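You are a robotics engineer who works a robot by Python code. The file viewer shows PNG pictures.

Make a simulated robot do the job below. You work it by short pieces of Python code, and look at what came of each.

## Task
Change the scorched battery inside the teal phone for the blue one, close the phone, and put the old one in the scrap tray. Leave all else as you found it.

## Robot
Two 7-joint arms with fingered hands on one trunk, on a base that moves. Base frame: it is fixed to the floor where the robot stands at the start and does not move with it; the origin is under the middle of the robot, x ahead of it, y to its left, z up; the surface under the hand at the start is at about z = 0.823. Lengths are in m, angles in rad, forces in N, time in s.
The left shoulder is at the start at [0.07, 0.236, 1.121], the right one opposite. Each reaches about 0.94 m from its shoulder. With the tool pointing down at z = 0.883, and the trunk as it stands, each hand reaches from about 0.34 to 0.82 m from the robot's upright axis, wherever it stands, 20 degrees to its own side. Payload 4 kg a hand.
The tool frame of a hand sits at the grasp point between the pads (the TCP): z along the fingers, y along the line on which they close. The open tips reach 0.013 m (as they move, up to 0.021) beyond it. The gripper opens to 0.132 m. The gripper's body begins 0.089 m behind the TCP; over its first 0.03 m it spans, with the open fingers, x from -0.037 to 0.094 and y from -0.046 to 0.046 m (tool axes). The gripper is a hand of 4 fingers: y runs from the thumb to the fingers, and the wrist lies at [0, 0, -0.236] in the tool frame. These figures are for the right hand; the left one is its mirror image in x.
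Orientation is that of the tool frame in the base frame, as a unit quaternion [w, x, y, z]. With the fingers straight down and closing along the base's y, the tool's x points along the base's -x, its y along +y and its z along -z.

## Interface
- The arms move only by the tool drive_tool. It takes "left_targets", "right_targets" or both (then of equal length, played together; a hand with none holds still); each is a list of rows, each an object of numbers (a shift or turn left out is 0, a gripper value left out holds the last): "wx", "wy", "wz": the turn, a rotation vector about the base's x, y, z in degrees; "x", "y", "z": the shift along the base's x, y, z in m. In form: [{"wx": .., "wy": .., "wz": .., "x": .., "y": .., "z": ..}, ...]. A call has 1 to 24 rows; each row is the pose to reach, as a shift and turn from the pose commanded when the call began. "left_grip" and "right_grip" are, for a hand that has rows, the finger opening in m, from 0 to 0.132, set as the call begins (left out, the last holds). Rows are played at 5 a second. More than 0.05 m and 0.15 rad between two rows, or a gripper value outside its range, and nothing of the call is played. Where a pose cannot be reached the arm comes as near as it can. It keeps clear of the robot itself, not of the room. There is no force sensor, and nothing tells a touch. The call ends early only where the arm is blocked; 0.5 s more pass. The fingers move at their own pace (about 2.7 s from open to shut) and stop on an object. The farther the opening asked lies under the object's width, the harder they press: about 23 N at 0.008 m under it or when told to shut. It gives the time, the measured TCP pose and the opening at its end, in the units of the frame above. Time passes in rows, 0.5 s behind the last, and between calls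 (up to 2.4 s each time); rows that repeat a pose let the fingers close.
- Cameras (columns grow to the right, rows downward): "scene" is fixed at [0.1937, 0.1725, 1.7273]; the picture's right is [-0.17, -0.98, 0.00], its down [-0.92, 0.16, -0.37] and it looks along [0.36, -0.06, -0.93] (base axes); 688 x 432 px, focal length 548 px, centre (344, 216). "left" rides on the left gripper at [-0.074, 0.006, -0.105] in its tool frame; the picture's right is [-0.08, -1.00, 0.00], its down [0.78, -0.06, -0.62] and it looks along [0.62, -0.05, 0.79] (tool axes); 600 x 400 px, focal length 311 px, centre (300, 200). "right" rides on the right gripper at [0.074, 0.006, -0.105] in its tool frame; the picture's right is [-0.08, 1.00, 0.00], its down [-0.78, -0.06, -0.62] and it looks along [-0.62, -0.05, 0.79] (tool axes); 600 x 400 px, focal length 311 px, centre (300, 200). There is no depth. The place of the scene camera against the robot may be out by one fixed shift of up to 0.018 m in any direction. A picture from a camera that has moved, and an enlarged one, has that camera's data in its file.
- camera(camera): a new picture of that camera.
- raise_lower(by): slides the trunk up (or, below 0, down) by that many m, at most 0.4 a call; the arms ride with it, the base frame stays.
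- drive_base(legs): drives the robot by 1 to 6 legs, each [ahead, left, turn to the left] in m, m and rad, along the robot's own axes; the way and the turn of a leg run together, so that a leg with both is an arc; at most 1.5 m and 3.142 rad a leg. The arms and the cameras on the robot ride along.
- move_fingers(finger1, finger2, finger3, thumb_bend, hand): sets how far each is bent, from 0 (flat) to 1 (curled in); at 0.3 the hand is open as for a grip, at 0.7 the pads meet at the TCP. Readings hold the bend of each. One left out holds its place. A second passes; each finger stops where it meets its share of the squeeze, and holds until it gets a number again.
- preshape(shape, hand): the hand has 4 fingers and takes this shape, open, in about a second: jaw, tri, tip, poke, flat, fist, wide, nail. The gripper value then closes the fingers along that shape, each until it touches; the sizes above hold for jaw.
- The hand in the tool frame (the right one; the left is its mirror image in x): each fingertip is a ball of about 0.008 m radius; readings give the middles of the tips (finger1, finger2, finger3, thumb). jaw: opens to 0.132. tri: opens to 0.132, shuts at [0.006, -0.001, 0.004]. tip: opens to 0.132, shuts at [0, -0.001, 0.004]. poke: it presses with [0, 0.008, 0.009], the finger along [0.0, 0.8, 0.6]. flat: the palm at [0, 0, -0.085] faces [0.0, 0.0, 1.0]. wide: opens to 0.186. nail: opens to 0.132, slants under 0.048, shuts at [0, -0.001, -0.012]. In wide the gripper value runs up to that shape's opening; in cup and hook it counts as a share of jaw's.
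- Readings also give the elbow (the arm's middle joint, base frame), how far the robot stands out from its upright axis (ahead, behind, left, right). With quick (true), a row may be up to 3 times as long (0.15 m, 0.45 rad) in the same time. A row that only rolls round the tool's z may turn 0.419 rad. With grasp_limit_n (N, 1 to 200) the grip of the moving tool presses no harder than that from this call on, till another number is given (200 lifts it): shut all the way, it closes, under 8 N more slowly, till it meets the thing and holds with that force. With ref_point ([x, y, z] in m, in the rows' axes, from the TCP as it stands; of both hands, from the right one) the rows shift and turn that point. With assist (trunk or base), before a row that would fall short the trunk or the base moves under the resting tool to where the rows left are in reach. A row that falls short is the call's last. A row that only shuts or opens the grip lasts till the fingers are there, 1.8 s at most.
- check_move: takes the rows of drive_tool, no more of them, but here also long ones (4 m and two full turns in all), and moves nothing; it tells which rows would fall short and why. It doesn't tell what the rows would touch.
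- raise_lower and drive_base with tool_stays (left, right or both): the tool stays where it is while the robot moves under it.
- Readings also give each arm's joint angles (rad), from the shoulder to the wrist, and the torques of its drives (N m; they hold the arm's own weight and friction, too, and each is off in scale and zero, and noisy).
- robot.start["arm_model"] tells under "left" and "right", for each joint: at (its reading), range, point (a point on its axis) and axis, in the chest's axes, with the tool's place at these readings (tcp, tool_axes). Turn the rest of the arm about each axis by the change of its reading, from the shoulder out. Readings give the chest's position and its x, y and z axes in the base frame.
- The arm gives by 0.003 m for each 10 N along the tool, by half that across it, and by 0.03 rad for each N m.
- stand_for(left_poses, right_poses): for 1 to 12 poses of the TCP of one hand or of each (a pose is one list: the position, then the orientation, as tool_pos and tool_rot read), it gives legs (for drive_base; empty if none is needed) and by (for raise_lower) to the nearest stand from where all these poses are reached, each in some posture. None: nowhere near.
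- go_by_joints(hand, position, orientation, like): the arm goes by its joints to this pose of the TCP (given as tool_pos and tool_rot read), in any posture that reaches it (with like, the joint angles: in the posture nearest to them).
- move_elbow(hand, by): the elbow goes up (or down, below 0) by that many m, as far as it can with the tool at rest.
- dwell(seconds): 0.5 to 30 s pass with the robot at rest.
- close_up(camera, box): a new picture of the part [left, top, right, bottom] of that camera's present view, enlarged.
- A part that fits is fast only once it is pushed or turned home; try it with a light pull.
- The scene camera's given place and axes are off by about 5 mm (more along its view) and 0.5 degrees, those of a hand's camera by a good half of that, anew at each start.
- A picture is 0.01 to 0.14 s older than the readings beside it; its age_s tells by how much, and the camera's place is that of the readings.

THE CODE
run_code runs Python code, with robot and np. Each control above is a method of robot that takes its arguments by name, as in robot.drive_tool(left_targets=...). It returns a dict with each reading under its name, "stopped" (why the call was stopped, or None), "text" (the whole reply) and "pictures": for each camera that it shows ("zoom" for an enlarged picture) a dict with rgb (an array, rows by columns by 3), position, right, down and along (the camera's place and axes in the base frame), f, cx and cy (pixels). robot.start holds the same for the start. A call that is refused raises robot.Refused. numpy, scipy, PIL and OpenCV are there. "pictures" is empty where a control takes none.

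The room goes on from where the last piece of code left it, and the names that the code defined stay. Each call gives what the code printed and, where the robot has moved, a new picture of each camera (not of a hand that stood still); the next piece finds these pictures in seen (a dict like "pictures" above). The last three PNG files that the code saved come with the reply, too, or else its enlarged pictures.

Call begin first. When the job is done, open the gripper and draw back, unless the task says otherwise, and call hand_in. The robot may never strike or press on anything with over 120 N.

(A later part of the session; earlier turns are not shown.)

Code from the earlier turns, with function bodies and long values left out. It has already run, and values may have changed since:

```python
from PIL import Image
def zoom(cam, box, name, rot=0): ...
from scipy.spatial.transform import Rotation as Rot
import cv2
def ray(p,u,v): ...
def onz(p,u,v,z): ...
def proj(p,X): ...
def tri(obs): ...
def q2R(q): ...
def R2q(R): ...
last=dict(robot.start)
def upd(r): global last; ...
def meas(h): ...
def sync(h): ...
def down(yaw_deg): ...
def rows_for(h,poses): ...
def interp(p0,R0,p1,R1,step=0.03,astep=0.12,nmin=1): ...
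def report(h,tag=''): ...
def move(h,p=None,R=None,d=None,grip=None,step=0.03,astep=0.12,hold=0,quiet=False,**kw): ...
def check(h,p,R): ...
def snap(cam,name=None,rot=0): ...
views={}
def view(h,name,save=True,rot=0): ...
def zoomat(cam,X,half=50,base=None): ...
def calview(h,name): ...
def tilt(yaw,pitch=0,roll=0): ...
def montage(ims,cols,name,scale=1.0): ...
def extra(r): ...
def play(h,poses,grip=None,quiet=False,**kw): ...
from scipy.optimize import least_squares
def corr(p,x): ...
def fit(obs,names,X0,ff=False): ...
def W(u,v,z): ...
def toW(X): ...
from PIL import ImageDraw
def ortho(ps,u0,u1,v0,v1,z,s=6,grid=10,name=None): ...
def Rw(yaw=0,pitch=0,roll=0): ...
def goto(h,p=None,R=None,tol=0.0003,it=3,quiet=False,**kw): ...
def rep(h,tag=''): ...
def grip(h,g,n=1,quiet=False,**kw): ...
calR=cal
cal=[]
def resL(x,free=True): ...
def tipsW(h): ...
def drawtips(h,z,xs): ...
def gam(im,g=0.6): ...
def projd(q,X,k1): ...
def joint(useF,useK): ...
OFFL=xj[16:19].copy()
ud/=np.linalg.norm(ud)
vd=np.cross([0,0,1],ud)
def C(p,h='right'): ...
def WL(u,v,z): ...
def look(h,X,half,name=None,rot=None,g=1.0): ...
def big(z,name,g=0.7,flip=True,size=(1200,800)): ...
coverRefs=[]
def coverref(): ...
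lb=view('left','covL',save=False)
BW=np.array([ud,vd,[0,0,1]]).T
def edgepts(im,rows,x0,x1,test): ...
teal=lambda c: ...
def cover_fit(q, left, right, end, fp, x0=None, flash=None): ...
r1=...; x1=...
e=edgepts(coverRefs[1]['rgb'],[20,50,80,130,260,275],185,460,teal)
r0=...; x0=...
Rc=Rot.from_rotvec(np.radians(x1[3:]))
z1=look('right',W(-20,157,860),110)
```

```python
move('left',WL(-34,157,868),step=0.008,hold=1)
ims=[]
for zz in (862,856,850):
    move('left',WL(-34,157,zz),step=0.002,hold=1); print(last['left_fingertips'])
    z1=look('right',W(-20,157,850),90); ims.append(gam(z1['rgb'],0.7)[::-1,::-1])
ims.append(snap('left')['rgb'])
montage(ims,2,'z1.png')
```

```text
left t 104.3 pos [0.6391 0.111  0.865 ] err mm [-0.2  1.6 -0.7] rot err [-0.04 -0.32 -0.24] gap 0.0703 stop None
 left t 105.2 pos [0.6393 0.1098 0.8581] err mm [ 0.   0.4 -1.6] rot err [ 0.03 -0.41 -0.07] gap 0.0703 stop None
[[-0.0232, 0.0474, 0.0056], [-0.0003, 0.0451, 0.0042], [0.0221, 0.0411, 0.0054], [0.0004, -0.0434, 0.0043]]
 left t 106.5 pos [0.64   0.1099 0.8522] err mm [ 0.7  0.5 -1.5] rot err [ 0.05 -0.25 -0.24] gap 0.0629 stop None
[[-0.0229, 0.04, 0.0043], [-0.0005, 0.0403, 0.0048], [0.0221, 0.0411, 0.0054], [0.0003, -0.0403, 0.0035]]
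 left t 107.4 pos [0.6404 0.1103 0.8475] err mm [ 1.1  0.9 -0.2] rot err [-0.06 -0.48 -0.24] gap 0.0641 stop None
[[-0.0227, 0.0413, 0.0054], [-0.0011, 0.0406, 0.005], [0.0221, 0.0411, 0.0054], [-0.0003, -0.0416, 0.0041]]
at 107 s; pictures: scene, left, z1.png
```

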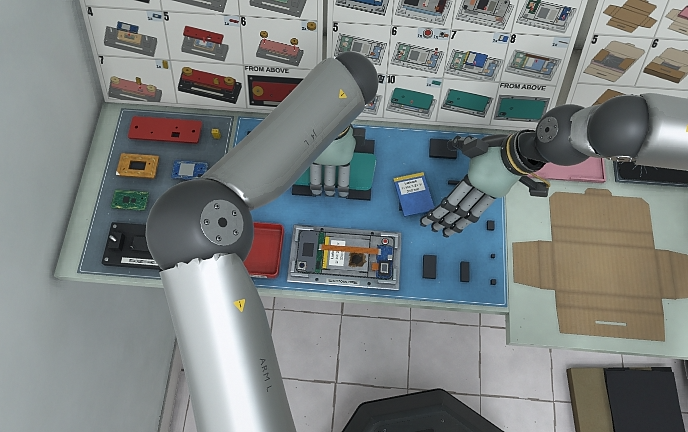

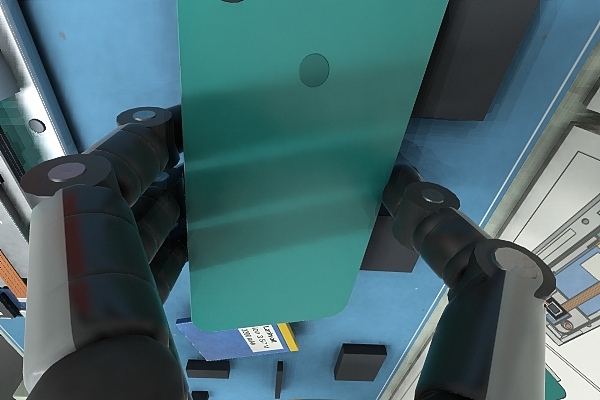

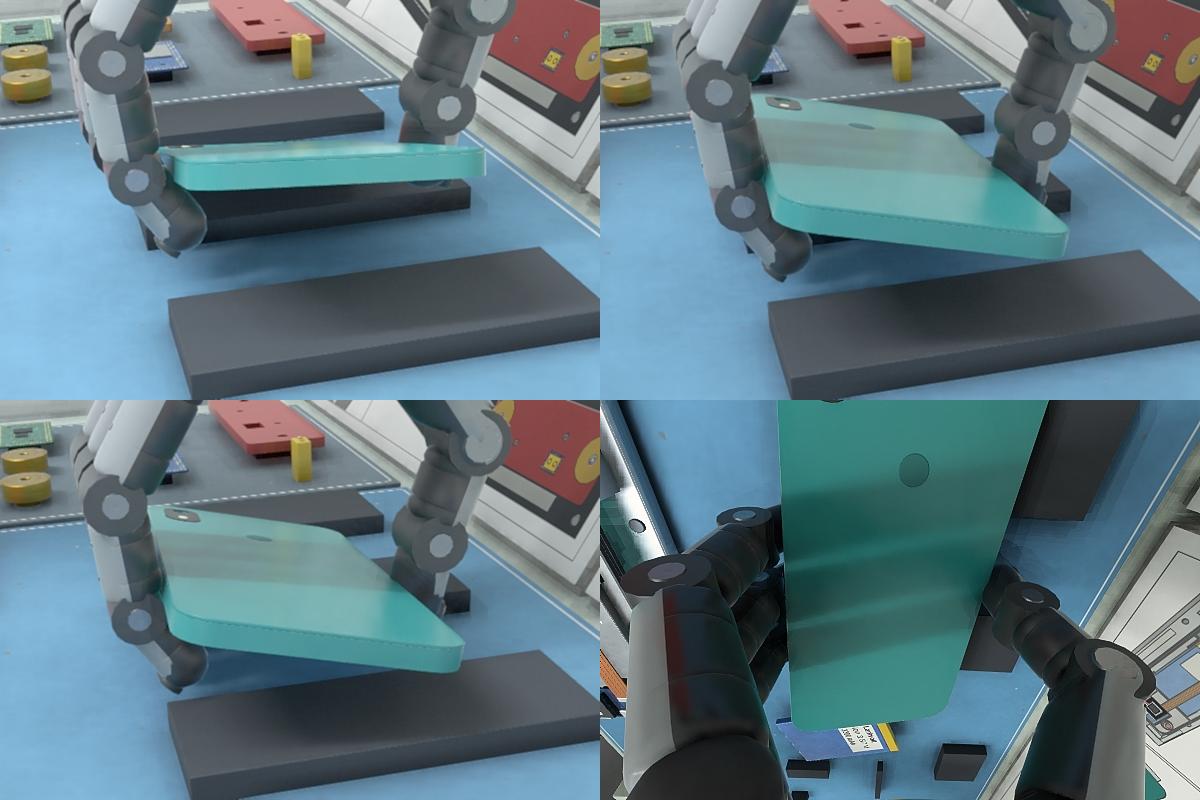

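```python
lb=view('left','covL2',save=False)
e=edgepts(lb['rgb'],[20,50,80,130,270,290],170,460,teal); print(e)
en=[(x,np.where(teal(lb['rgb'][:335,x].astype(float)))[0].max()+1) for x in (230,260,300)]; print(en)
x1,r1=cover_fit(C(lb,'left'),[(a[1],a[0]) for a in e],[(a[2],a[0]) for a in e],en,(314.3,70),[-34,157,855,0,-10,0])
print(x1,r1)
Rc=Rot.from_rotvec(np.radians(x1[3:]))
for c in [(-72,-39.8),(-72,39.8),(72,-39.8),(72,39.8)]: print(c,np.round(x1[:3]+Rc.apply([c[0],c[1],-8]),1))
print(np.round([toW(t-OFFL) for t in tipsW('left')],1))
```

```text
[(20.5, np.int64(178), np.int64(443)), (50.5, np.int64(180), np.int64(432)), (80.5, np.int64(181), np.int64(422)), (130.5, np.int64(182), np.int64(406)), (270.5, np.int64(190), np.int64(358)), (290.5, np.int64(191), np.int64(442))]
[(230, np.int64(328)), (260, np.int64(326)), (300, np.int64(321))]
[-52.4785 151.9517 863.718   13.6927 -11.9598   2.7131] [  0.89   0.69   0.1   -1.25  -3.69  -4.21  -0.37  -1.47  -2.39  -3.9
 -10.73  20.57   3.36  -2.43 -10.93   9.99   5.75]
(-72, -39.8) [-118.4  113.7  831.8]
(-72, 39.8) [-124.1  190.9  850.1]
(72, -39.8) [ 22.3 116.8 862.1]
(72, 39.8) [ 16.6 194.1 880.4]
[[-58.  116.7 844.1]
 [-36.4 117.3 844.5]
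 [-13.2 116.7 844. ]
 [-35.3 199.5 846. ]]
at 107 s; pictures: none, as the robot has not moved
```

```python
x1,r1=cover_fit(C(lb,'left'),[(a[1],a[0]) for a in e],[(a[2],a[0]) for a in e[:-1]],[(230,330),(260,326.5),(300,321.5)],(314.3,70),[-34,157,855,0,-10,0])
print(x1,r1)
Rc=Rot.from_rotvec(np.radians(x1[3:]))
for c in [(-72,-39.8),(-72,39.8),(72,-39.8),(72,39.8)]: print(c,np.round(x1[:3]+Rc.apply([c[0],c[1],-8]),1))
z1=look('right',W(-20,157,845),80); q=C(z1); im=Image.fromarray(gam(z1['rgb'],0.7)); d=ImageDraw.Draw(im)
def rrect(L,Wd,r,n=6):
    pts=[]
    for (cx,cy,a0) in ((L-r,Wd-r,0),(-L+r,Wd-r,90),(-L+r,-Wd+r,180),(L-r,-Wd+r,270)):
        for a in np.radians(np.linspace(a0,a0+90,n)): pts.append((cx+r*np.cos(a),cy+r*np.sin(a)))
    return np.array(pts+[pts[0]])
for dz in (0,-8):
    d.line([tuple(proj(q,W(*(x1[:3]+Rc.apply([a,b,dz]))))) for a,b in rrect(84.5,39.8,10)],fill='red')
im.rotate(180).resize((1200,800),Image.LANCZOS).save('z1.png')
```

```text
[-41.4687 155.0696 860.0798 -13.9916  -5.7871  -4.1072] [-0.08  0.1   0.03 -0.3   0.37  0.45  0.31 -0.07 -0.09  0.16 -0.65 -0.13
  0.15  0.27 -0.28 -0.24]
(-72, -39.8) [-115.5  118.8  854. ]
(-72, 39.8) [-108.9  195.8  835.1]
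(72, -39.8) [ 27.4 110.4 869.6]
(72, 39.8) [ 34.  187.4 850.7]
at 107 s; pictures: z1.png
```

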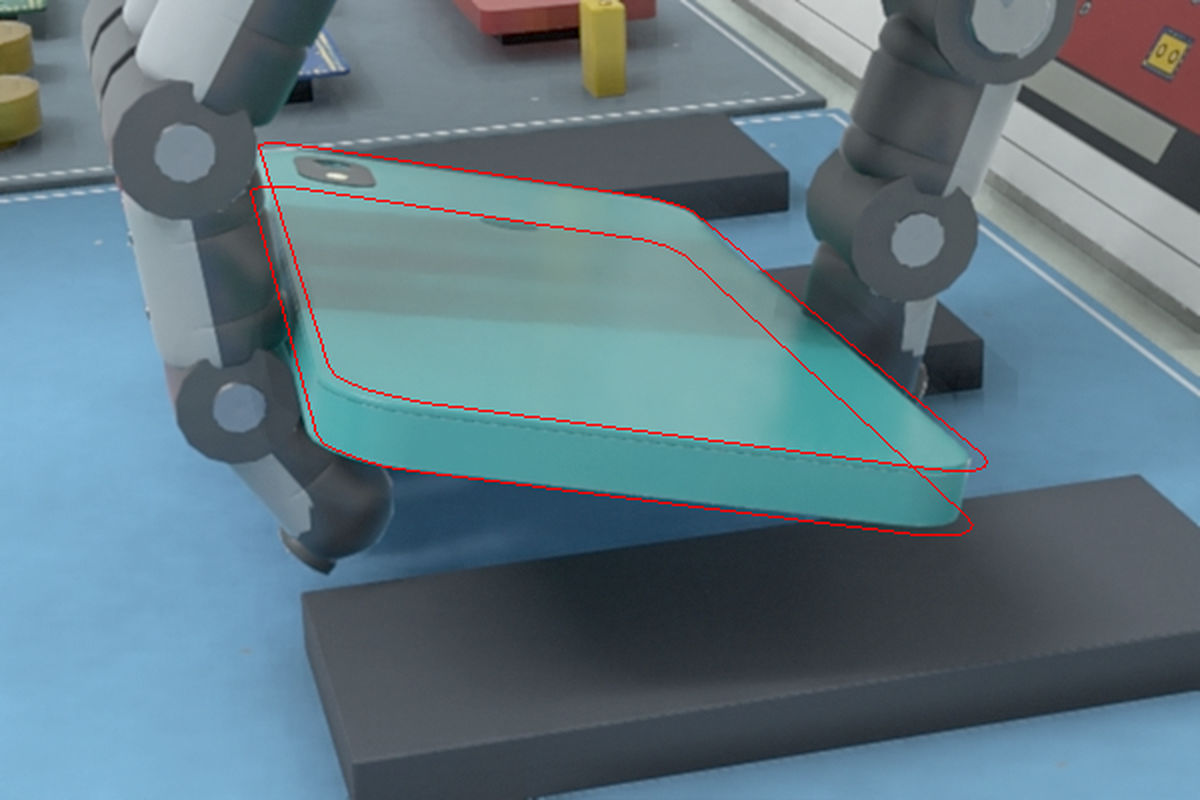

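```python
Rt=Rot.from_rotvec(np.radians(4)*np.array([0,0,1.]))*Rot.from_rotvec(np.radians(5)*vd)*Rw(90)
move('left',WL(-32,170,851),Rot.from_rotvec(np.radians(4)*np.array([0,0,1.]))*Rw(90),step=0.003,astep=0.02,hold=1)
move('left',WL(-32,170,847),Rt,step=0.002,astep=0.02,hold=1)
print(np.round([toW(t-OFFL) for t in tipsW('left')],1))
ims=[]
def sidepic(X,half):
    z1=look('right',X,half); ims.append(gam(z1['rgb'],0.7)[::-1,::-1]); return z1
sidepic(W(-20,167,845),85)
for g in (0.072,0.076,0.080):
    grip('left',g,2); sidepic(W(-20,167,845),85)
montage(ims,2,'z1.png')
```

```text
left t 109.1 pos [0.6516 0.1032 0.8473] err mm [ 0.2 -1.1 -1.4] rot err [ 0.13 -0.34 -0.08] gap 0.0642 stop None
 left t 110.3 pos [0.6533 0.1043 0.8476] err mm [1.9 0.  2.9] rot err [-0.28 -0.01 -0.09] gap 0.0639 stop None
[[-52.7 129.1 846.3]
 [-31.2 131.3 845. ]
 [ -8.2 132.3 842.7]
 [-36.  213.3 845.9]]
left ask 0.072 gap 0.071 bend [0.48, 0.48, 0.48, 0.49] tips [[-0.0233, 0.0437, 0.0049], [-0.0002, 0.0446, 0.0056], [0.0226, 0.0441, 0.0051], [-0.0003, -0.0442, 0.0043]]
left ask 0.076 gap 0.0766 bend [0.47, 0.47, 0.45, 0.47] tips [[-0.0224, 0.0444, 0.0053], [0.0004, 0.0461, 0.0052], [0.0226, 0.0492, 0.005], [0.0002, -0.0471, 0.004]]
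left ask 0.08 gap 0.0789 bend [0.46, 0.46, 0.45, 0.47] tips [[-0.0233, 0.0469, 0.0049], [-0.0007, 0.0465, 0.0062], [0.0226, 0.0492, 0.005], [-0.0003, -0.0488, 0.0037]]
at 114 s; pictures: scene, left, z1.png
```

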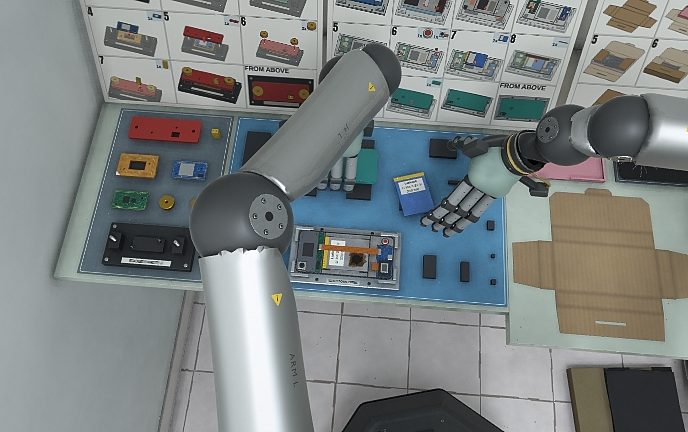

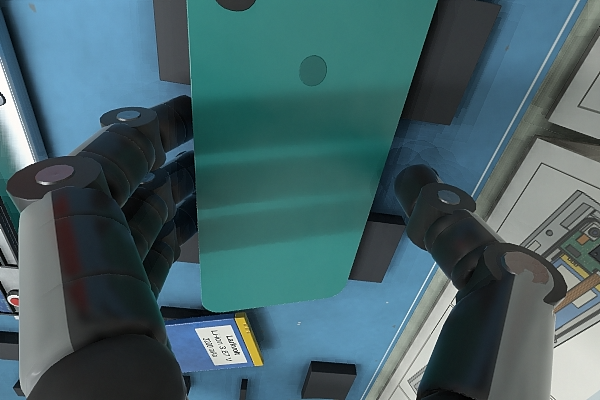

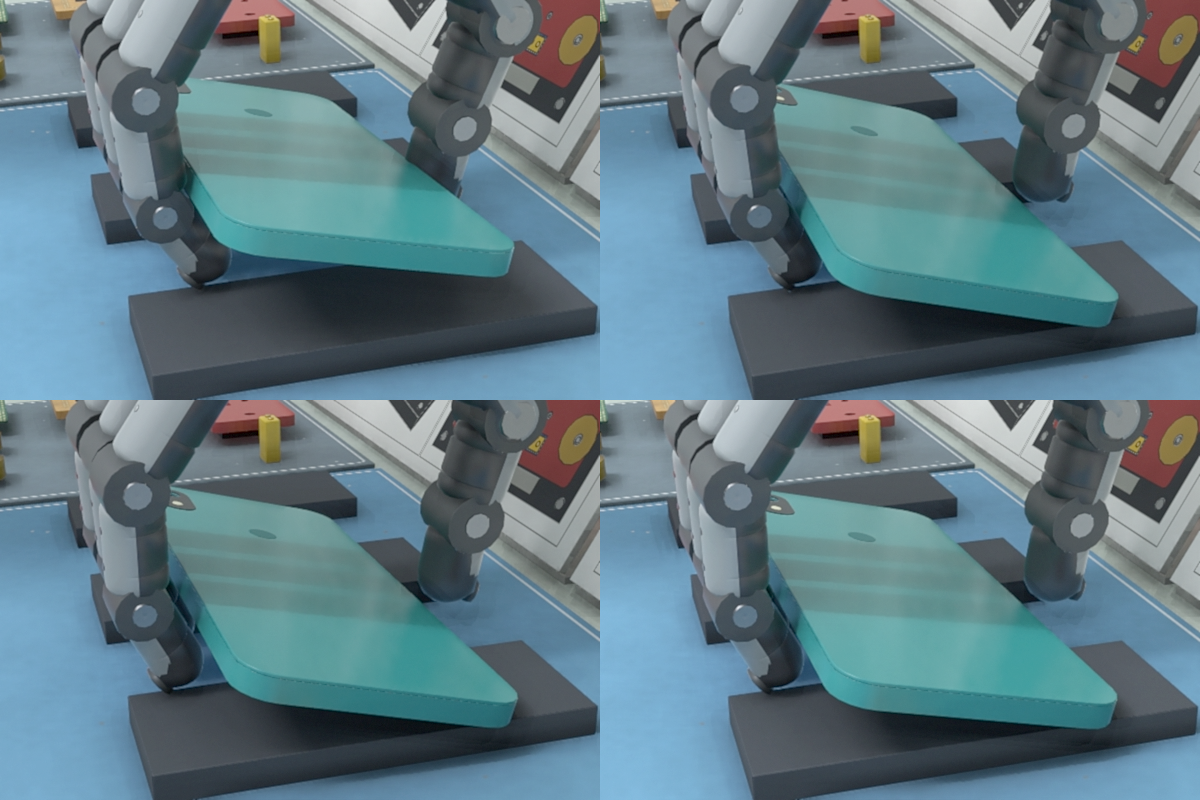

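```python
Rt=Rot.from_rotvec(np.radians(4)*np.array([0,0,1.]))*Rot.from_rotvec(np.radians(-4)*vd)*Rw(90)
move('left',WL(-33,170,843.5),Rt,step=0.002,astep=0.02,hold=1)
print(np.round([toW(t-OFFL) for t in tipsW('left')],1))
ims=[]
sidepic(W(-20,167,845),85)
for g in (0.084,0.088,0.094):
    grip('left',g,2); sidepic(W(-20,167,845),85)
montage(ims,2,'z1.png')
```

```text
left t 116.0 pos [0.6531 0.106  0.8437] err mm [1.5 0.7 2.5] rot err [ 0.18  0.02 -0.33] gap 0.0801 stop None
[[-54.  123.  839.6]
 [-31.  123.6 841.4]
 [ -8.1 123.6 842.6]
 [-37.3 219.9 842.2]]
left ask 0.084 gap 0.0832 bend [0.45, 0.45, 0.45, 0.45] tips [[-0.0229, 0.0502, 0.0044], [0.0003, 0.049, 0.0054], [0.0231, 0.0502, 0.0045], [0.0001, -0.0511, 0.0036]]
left ask 0.088 gap 0.0894 bend [0.44, 0.43, 0.41, 0.43] tips [[-0.0232, 0.0514, 0.0043], [0.0003, 0.0518, 0.0055], [0.0234, 0.0555, 0.0053], [-0.0001, -0.053, 0.0045]]
left ask 0.094 gap 0.095 bend [0.42, 0.42, 0.4, 0.42] tips [[-0.0227, 0.0546, 0.0058], [0.0, 0.0539, 0.0056], [0.024, 0.0571, 0.0041], [0.0004, -0.0555, 0.0041]]
at 119 s; pictures: scene, left, z1.png
```

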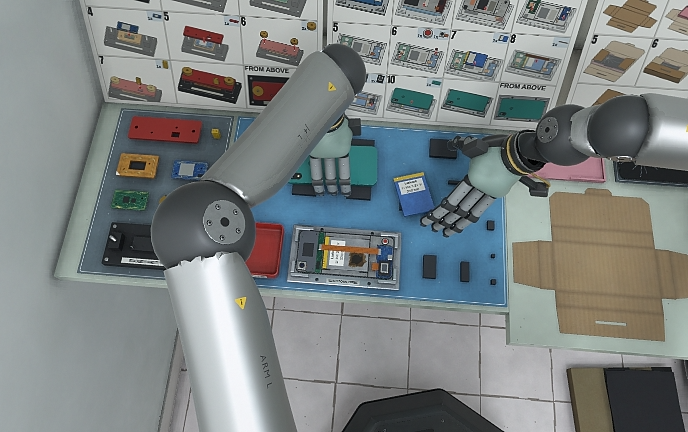

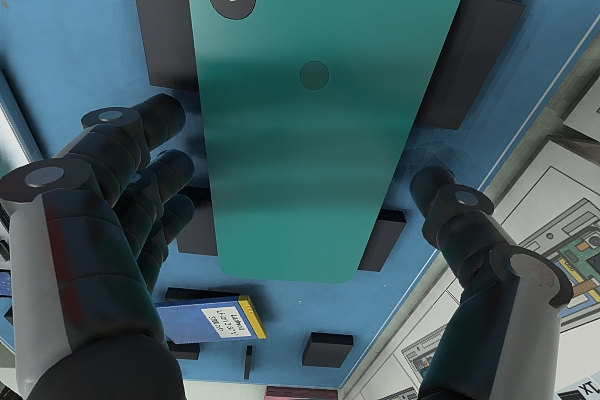

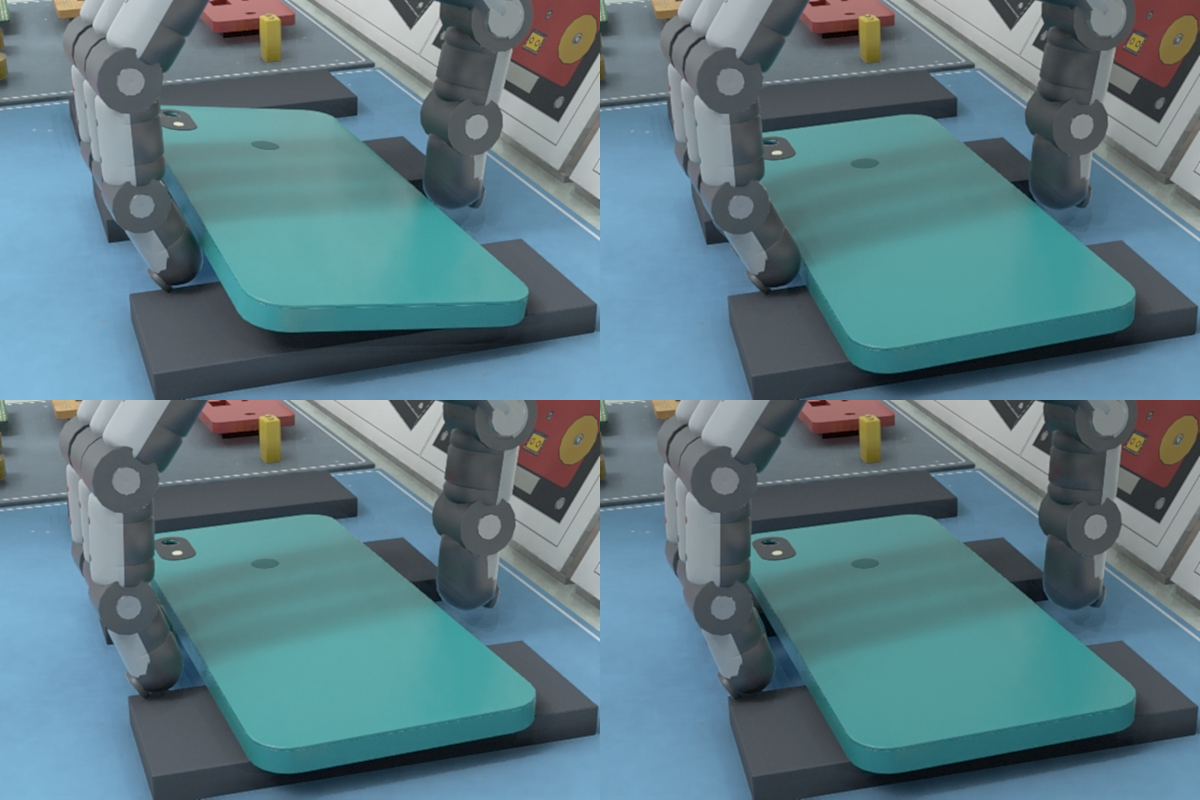

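```python
grip('left',0.105,2,quiet=True)
move('left',d=[0,0,0.09],step=0.015)
move('left',WL(-230,30,980),Rw(90))
def tiles(h,name,pts,half=60):
    b=snap(h); b['tool']=meas(h); zs=[b]
    for X in pts:
        u,v=proj(C(b,h),X)
        if 0<u<600 and 0<v<400: zs.append(zoomat(h,X,half,b))
    views[name]=zs; return [C(z,h) for z in zs]
PP=[W(u,v,846) for u in(-66,-33,0,33,66) for v in (-20,20)]
sync('right')
move('right',W(100,40,940),Rw(60,0))
print(check('right',W(0,-25,900),Rw(0,25)).split('\n')[0])
move('right',W(0,-25,940),Rw(0,25))
move('right',W(0,-25,905),Rw(0,25),hold=1)
T1=tiles('right','top1',PP,55)
ortho(T1,-95,95,-50,50,847,s=6.3,name='z1.png')
print(toW(T1[0]['position']))
```

```text
left t 121.8 pos [0.6518 0.1054 0.9294] err mm [ 0.2  0.1 -1.8] rot err [ 0.13 -0.47 -0.39] gap 0.1058 stop None
 left t 124.2 pos [0.5634 0.3326 0.9761] err mm [-1.2  1.9 -1.6] rot err [-0.27 -0.21 -0.07] gap 0.1058 stop None
 right t 126.1 pos [0.4933 0.0088 0.9408] err mm [-0.1 -1.2  0.8] rot err [ 0.09 -0.21 -0.15] gap 0.1308 stop None
every row is in reach
 right t 129.2 pos [0.4533 0.1226 0.9412] err mm [-1.8 -0.4  1.2] rot err [-0.5  -0.14 -0.06] gap 0.1308 stop None
 right t 130.0 pos [0.4549 0.1227 0.9065] err mm [-0.2 -0.3  1.5] rot err [-0.51 -0.03 -0.17] gap 0.1308 stop None
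[  -4.9787  -47.7544 1035.1493]
at 130 s; pictures: scene, right, left, z1.png
```

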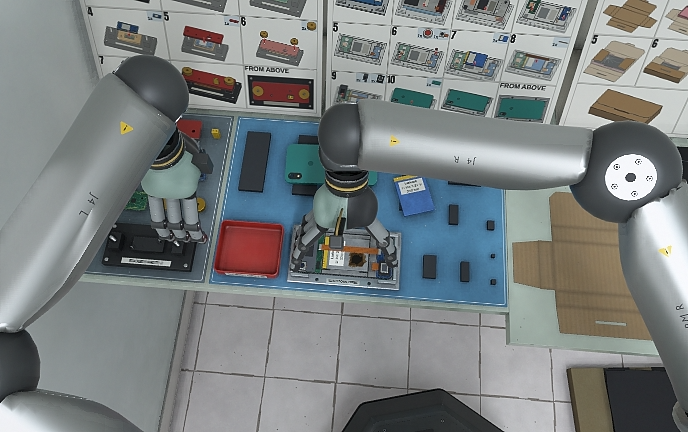

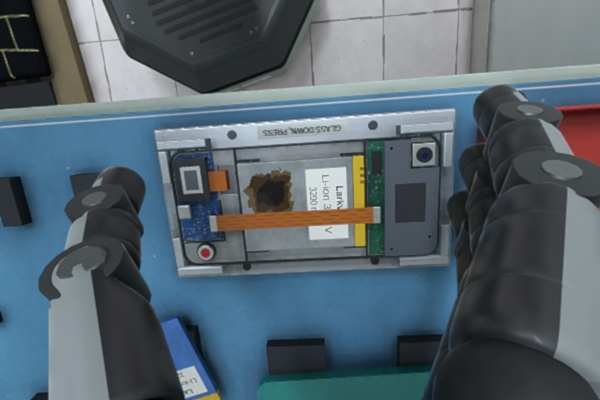

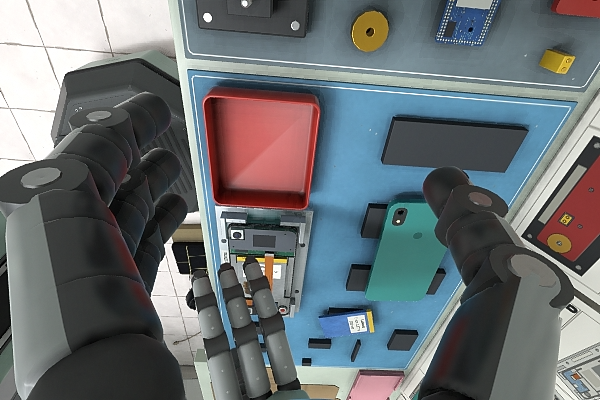

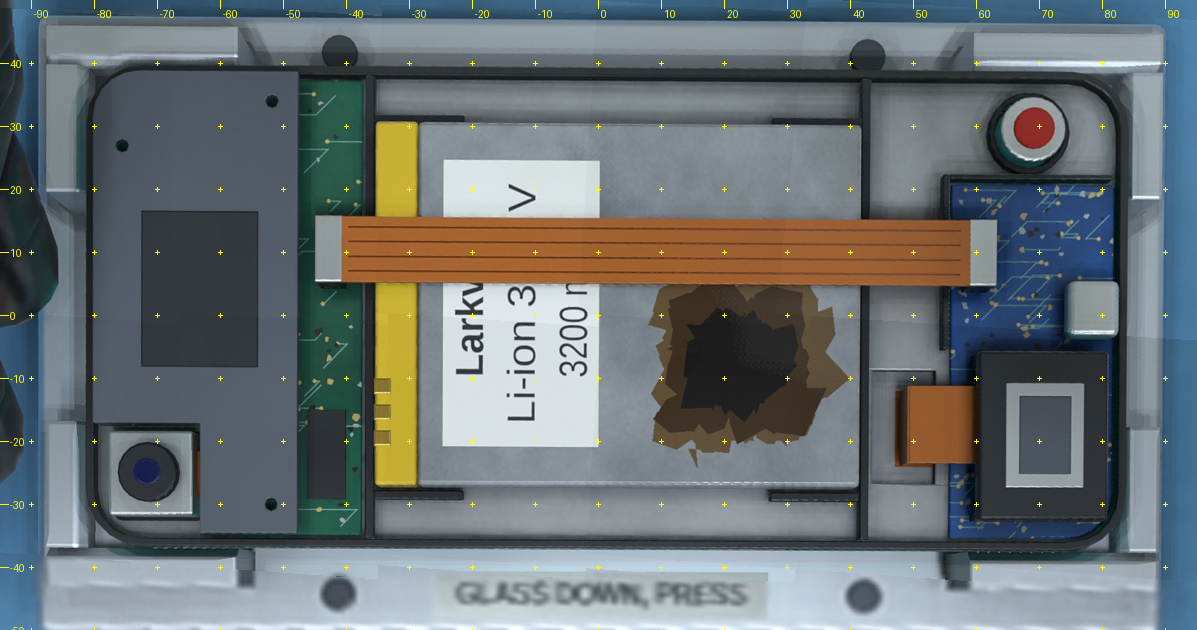

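```python
move('right',W(0,-25,930),Rw(0,25))
move('right',W(10,-30,900),Rw(0,0),hold=1)
print(check('right',W(10,-50,872),Rw(0,-20)).split('\n')[0])
move('right',W(10,-50,875),Rw(0,-20),hold=1)
T2=tiles('right','front1',PP,55); print(toW(T2[0]['position']))
ortho(T2,-95,95,-60,50,847,s=6.3,name='z1.png')
a=look('right',W(-40,10,846),50); b=look('right',W(60,10,846),50)
big(a,'z2.png'); big(b,'z3.png'); views['f1a']=a; views['f1b']=b
```

```text
right t 130.7 pos [0.4538 0.1201 0.9316] err mm [-1.3 -2.9  1.6] rot err [-0.43 -0.26 -0.2 ] gap 0.1308 stop None
 right t 132.1 pos [0.4484 0.1126 0.9021] err mm [ 0.6 -1.9  2.1] rot err [-0.24 -0.09 -0.51] gap 0.1308 stop None
every row is in reach
 right t 133.1 pos [0.4293 0.1163 0.878 ] err mm [ 0.9 -3.2  3. ] rot err [ 0.07 -0.09 -0.03] gap 0.1308 stop None
[   8.5354 -155.5054  950.8152]
at 133 s; pictures: scene, right, z1.png, z2.png, z3.png
```

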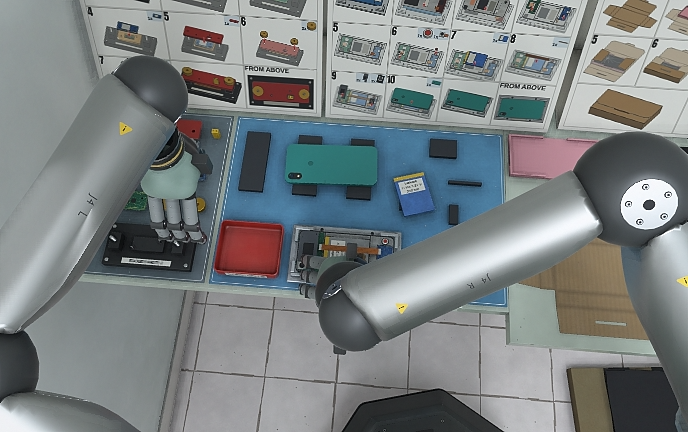

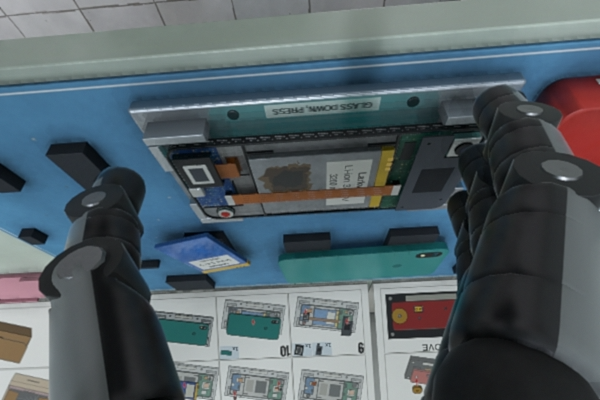

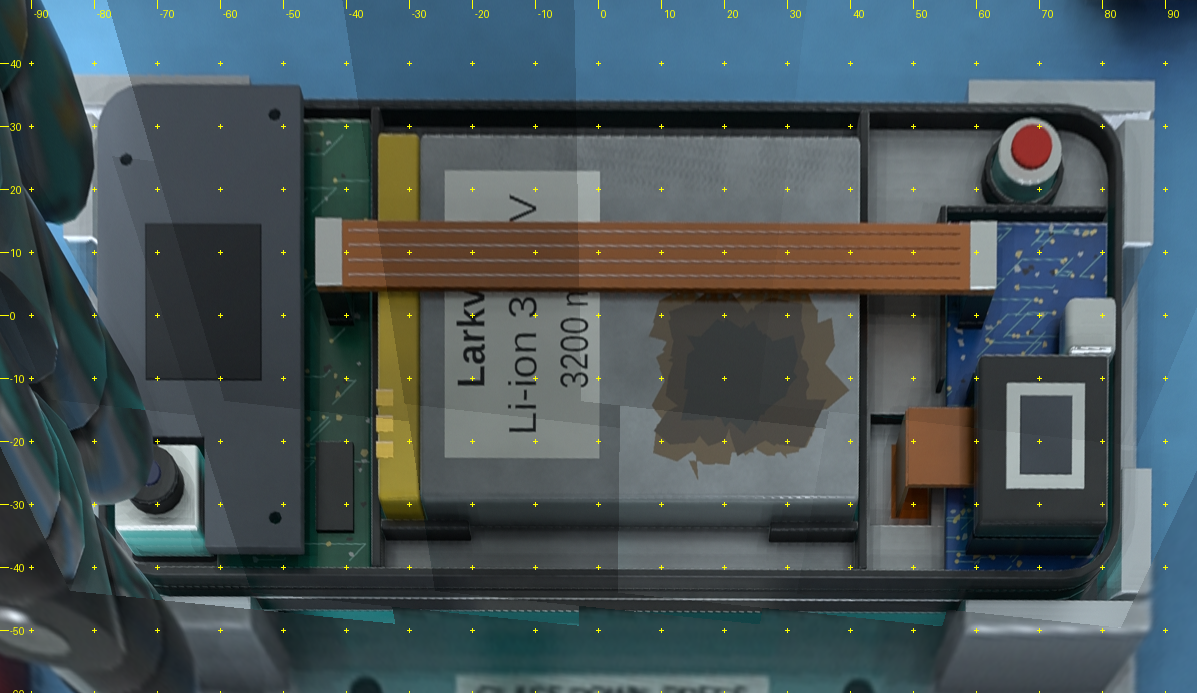

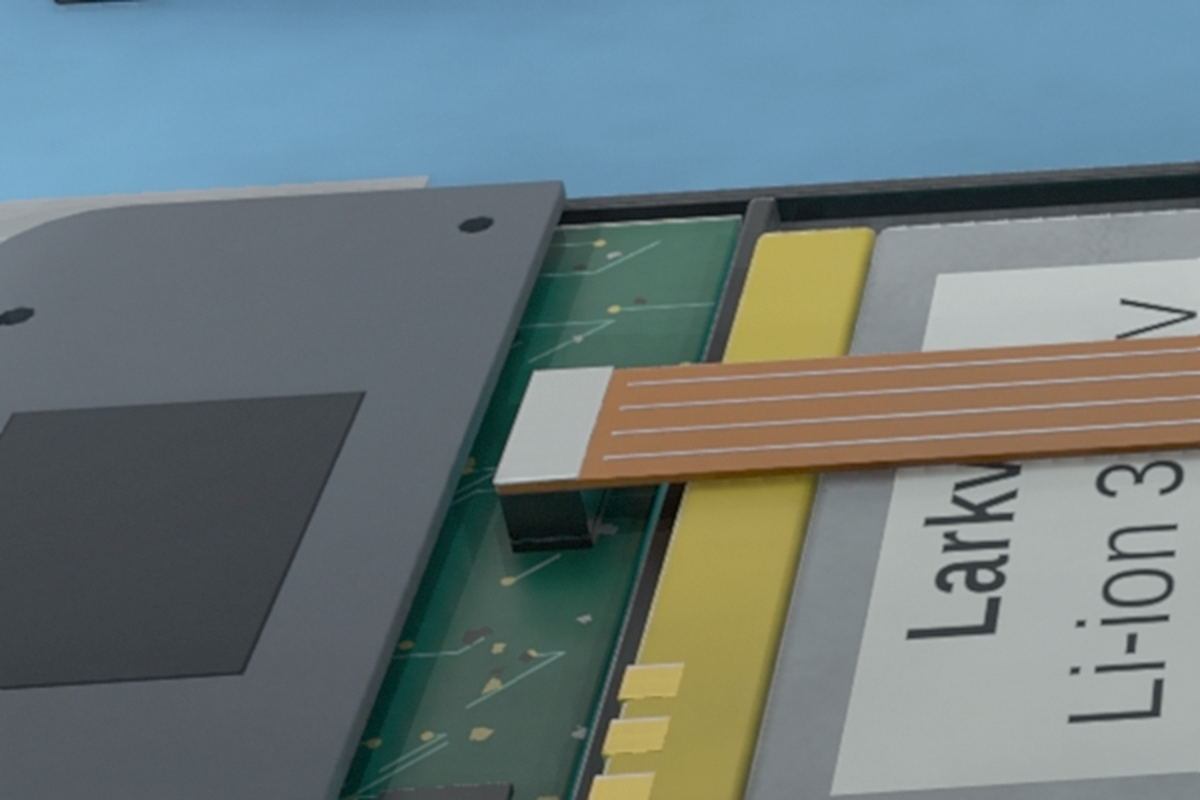

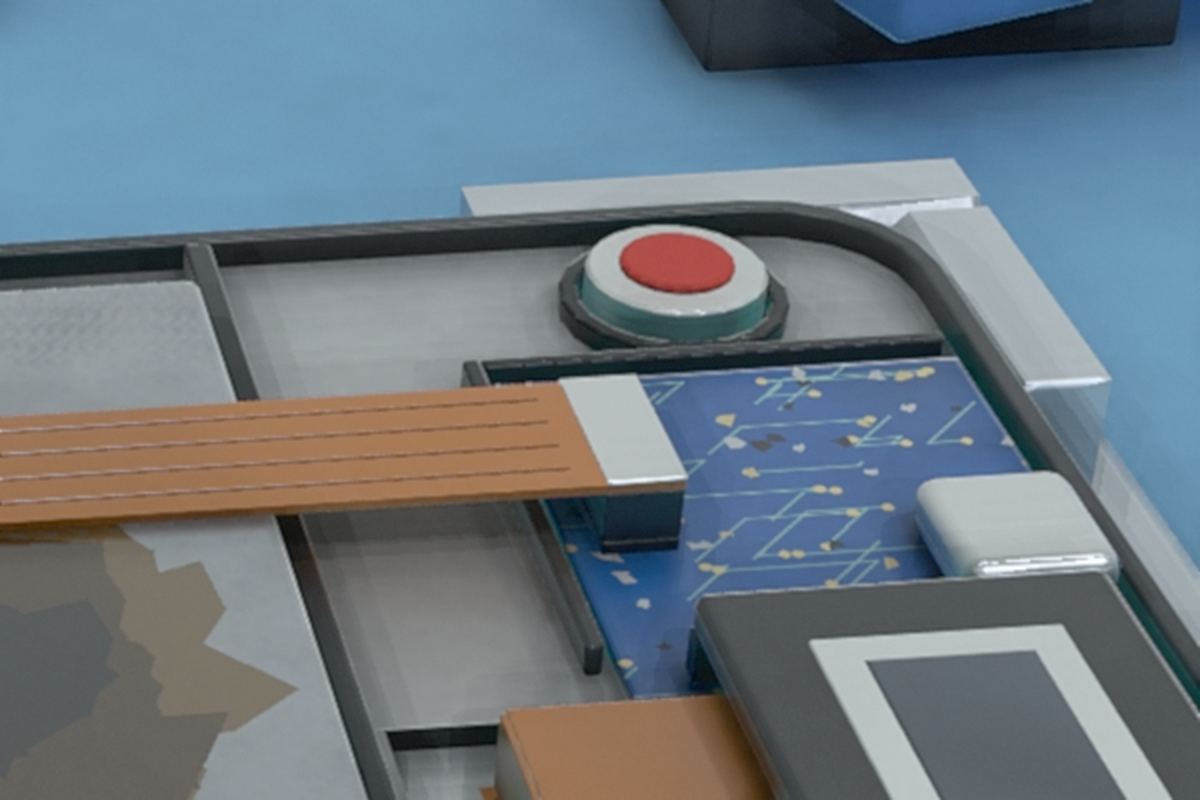

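```python
move('right',W(10,-40,950),Rw(0,0))
move('right',W(0,0,985),Rw(90,6))
sync('left'); print(check('left',WL(-130,0,935),Rw(90,25)).split('\n')[0])
grip('left',0.132,2,quiet=True)
move('left',WL(-130,0,935),Rw(90,25),hold=1)
upd(robot.preshape(shape='nail',hand='right'))
def toolplane(z,h2='right',hc='left',x=0.0,y0=-55,y1=55,z0=-35,z1=20,s=10.0,g=0.6):
    q=C(z,hc); p,R=meas(h2)
    if h2=='left': p=p-OFFL
    Y,Z=np.meshgrid(y0+(np.arange(int((y1-y0)*s))+.5)/s,z0+(np.arange(int((z1-z0)*s))+.5)/s)
    X=p+R.apply(np.stack([np.full(Y.size,x),Y.ravel(),Z.ravel()],1)/1000); D=X-q['position']; a=D@q['along']
    mu=(q['cx']+q['f']*(D@q['right'])/a-0.5).reshape(Y.shape).astype(np.float32); mv=(q['cy']+q['f']*(D@q['down'])/a-0.5).reshape(Y.shape).astype(np.float32)
    im=Image.fromarray(gam(cv2.remap(np.ascontiguousarray(z['rgb']),mu,mv,cv2.INTER_CUBIC),g)); d=ImageDraw.Draw(im)
    for gy in np.arange(np.ceil(y0/5)*5,y1,5):
        d.text(((gy-y0)*s+2,2),'%g'%gy,fill='yellow')
        for gz in np.arange(np.ceil(z0/5)*5,z1,5):
            a,b=(gy-y0)*s,(gz-z0)*s; d.line([a-2,b,a+2,b],fill='yellow'); d.line([a,b-2,a,b+2],fill='yellow')
    for gz in np.arange(np.ceil(z0/5)*5,z1,5): d.text((2,(gz-z0)*s-4),'%g'%gz,fill='yellow')
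    for t in (last[h2+'_fingertips'][1],last[h2+'_fingertips'][3]):
        a,b=(t[1]*1000-y0)*s,(t[2]*1000-z0)*s; d.ellipse([a-8*s,b-8*s,a+8*s,b+8*s],outline='red')
    return np.array(im)
ims=[]
for g in (0.064,0.057,0.048):
    grip('right',g,3)
    p,R=meas('right'); z=zoomat('left',p+R.apply([0,0,-0.005])+OFFL,90)
    ims.append(toolplane(z,z0=-25,z1=15))
montage(ims,1,'z1.png')
```

```text
right t 134.2 pos [0.4367 0.1125 0.9512] err mm [-1.4 -4.5  1.2] rot err [-0.26 -0.2  -0.4 ] gap 0.1308 stop None
NOTE: right hand out of reach, approached as far as the arm can: row 14 (row 14: the arm would meet the robot's body; short by 0.003 m and 0.105 rad)
STOP right t 137.6 pos [0.4741 0.1145 0.9829] err mm [-5.2 -2.3 -2.1] rot err [ 0.43 -0.41 -6.39] gap 0.1308 stop None
Traceback (most recent call last):
  File "code34", line 2, in <module>
    move('right',W(0,0,985),Rw(90,6))
    ~~~~^^^^^^^^^^^^^^^^^^^^^^^^^^^^^
  File "code4", line 45, in move
    return play(h,poses,grip,quiet,**kw)
  File "code10", line 19, in play
    report(h,'STOP'); sync(h); raise RuntimeError('stopped: '+str(r['stopped'])+ex)
                               ^^^^^^^^^^^^^^^^^^^^^^^^^^^^^^^^^^^^^^^^^^^^^^^^^^^^
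RuntimeError: stopped: Noneright hand out of reach, approached as far as the arm can: row 14 (row 14: the arm would meet the robot's body; short by 0.003 m and 0.105 rad)
at 138 s; pictures: scene, right
```

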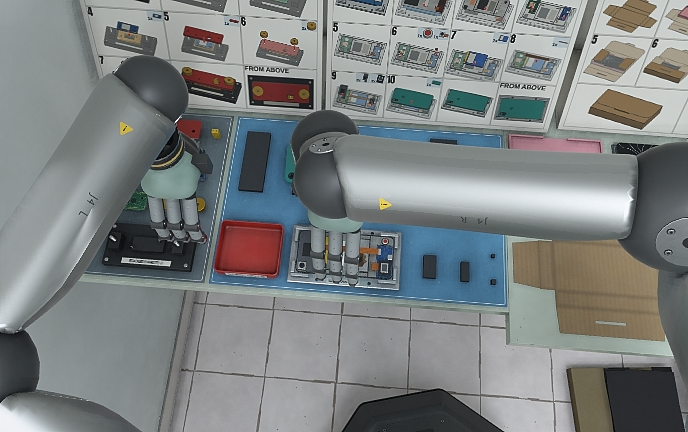

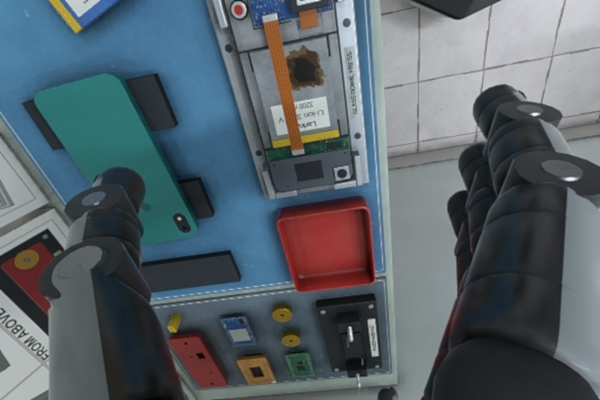

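```python
print(last['right_joint angles'])
print(check('right',W(70,0,975),Rw(90,0)).split('\n')[0])
move('right',W(70,0,975),Rw(90,0))
sync('left'); print(check('left',WL(-70,0,925),Rw(90,25)).split('\n')[0])
grip('left',0.132,2,quiet=True)
move('left',WL(-70,0,925),Rw(90,25),hold=1)
upd(robot.preshape(shape='nail',hand='right'))
def toolplane(z,h2='right',hc='left',x=0.0,y0=-55,y1=55,z0=-35,z1=20,s=10.0,g=0.6):
    q=C(z,hc); p,R=meas(h2)
    if h2=='left': p=p-OFFL
    Y,Z=np.meshgrid(y0+(np.arange(int((y1-y0)*s))+.5)/s,z0+(np.arange(int((z1-z0)*s))+.5)/s)
    X=p+R.apply(np.stack([np.full(Y.size,x),Y.ravel(),Z.ravel()],1)/1000); D=X-q['position']; a=D@q['along']
    mu=(q['cx']+q['f']*(D@q['right'])/a-0.5).reshape(Y.shape).astype(np.float32); mv=(q['cy']+q['f']*(D@q['down'])/a-0.5).reshape(Y.shape).astype(np.float32)
    im=Image.fromarray(gam(cv2.remap(np.ascontiguousarray(z['rgb']),mu,mv,cv2.INTER_CUBIC),g)); d=ImageDraw.Draw(im)
    for gy in np.arange(np.ceil(y0/5)*5,y1,5):
        d.text(((gy-y0)*s+2,2),'%g'%gy,fill='yellow')
        for gz in np.arange(np.ceil(z0/5)*5,z1,5):
            a,b=(gy-y0)*s,(gz-z0)*s; d.line([a-2,b,a+2,b],fill='yellow'); d.line([a,b-2,a,b+2],fill='yellow')
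    for gz in np.arange(np.ceil(z0/5)*5,z1,5): d.text((2,(gz-z0)*s-4),'%g'%gz,fill='yellow')
    for t in (last[h2+'_fingertips'][1],last[h2+'_fingertips'][3]):
        a,b=(t[1]*1000-y0)*s,(t[2]*1000-z0)*s; d.ellipse([a-8*s,b-8*s,a+8*s,b+8*s],outline='red')
    return np.array(im)
ims=[]
for g in (0.064,0.057,0.048):
    grip('right',g,3)
    p,R=meas('right'); z=zoomat('left',p+R.apply([0,0,-0.005])+OFFL,85)
    ims.append(toolplane(z,z0=-25,z1=15))
montage(ims,1,'z1.png')
```

```text
[2.372, -0.278, -2.073, 1.365, -1.11, 0.927, 0.403]
every row is in reach
 right t 138.6 pos [0.4637 0.0465 0.9746] err mm [ 1.7 -2.5 -0.4] rot err [ 0.19 -0.43 -0.24] gap 0.1308 stop None
every row is in reach
 left t 142.0 pos [0.4946 0.1812 0.9236] err mm [-1.4 -1.9  0.9] rot err [ 0.22 -0.14 -0.06] gap 0.1317 stop None
right ask 0.064 gap 0.0644 bend [0.01, 0.52, 0.01, 0.42] tips [[0.0232, 0.1022, -0.0109], [0.0001, 0.0393, 0.0002], [-0.0233, 0.1031, -0.0128], [-0.0002, -0.0409, -0.0012]]
right ask 0.057 gap 0.0564 bend [0.04, 0.55, 0.03, 0.42] tips [[0.0228, 0.0989, -0.0084], [0.0, 0.0361, -0.0049], [-0.0231, 0.1011, -0.0111], [0.0005, -0.0379, -0.006]]
right ask 0.048 gap 0.0487 bend [0.08, 0.59, 0.01, 0.42] tips [[0.0229, 0.0951, -0.0061], [-0.0006, 0.0315, -0.0109], [-0.0229, 0.1021, -0.0124], [-0.0004, -0.0331, -0.0118]]
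at 148 s; pictures: scene, right, left, z1.png
```

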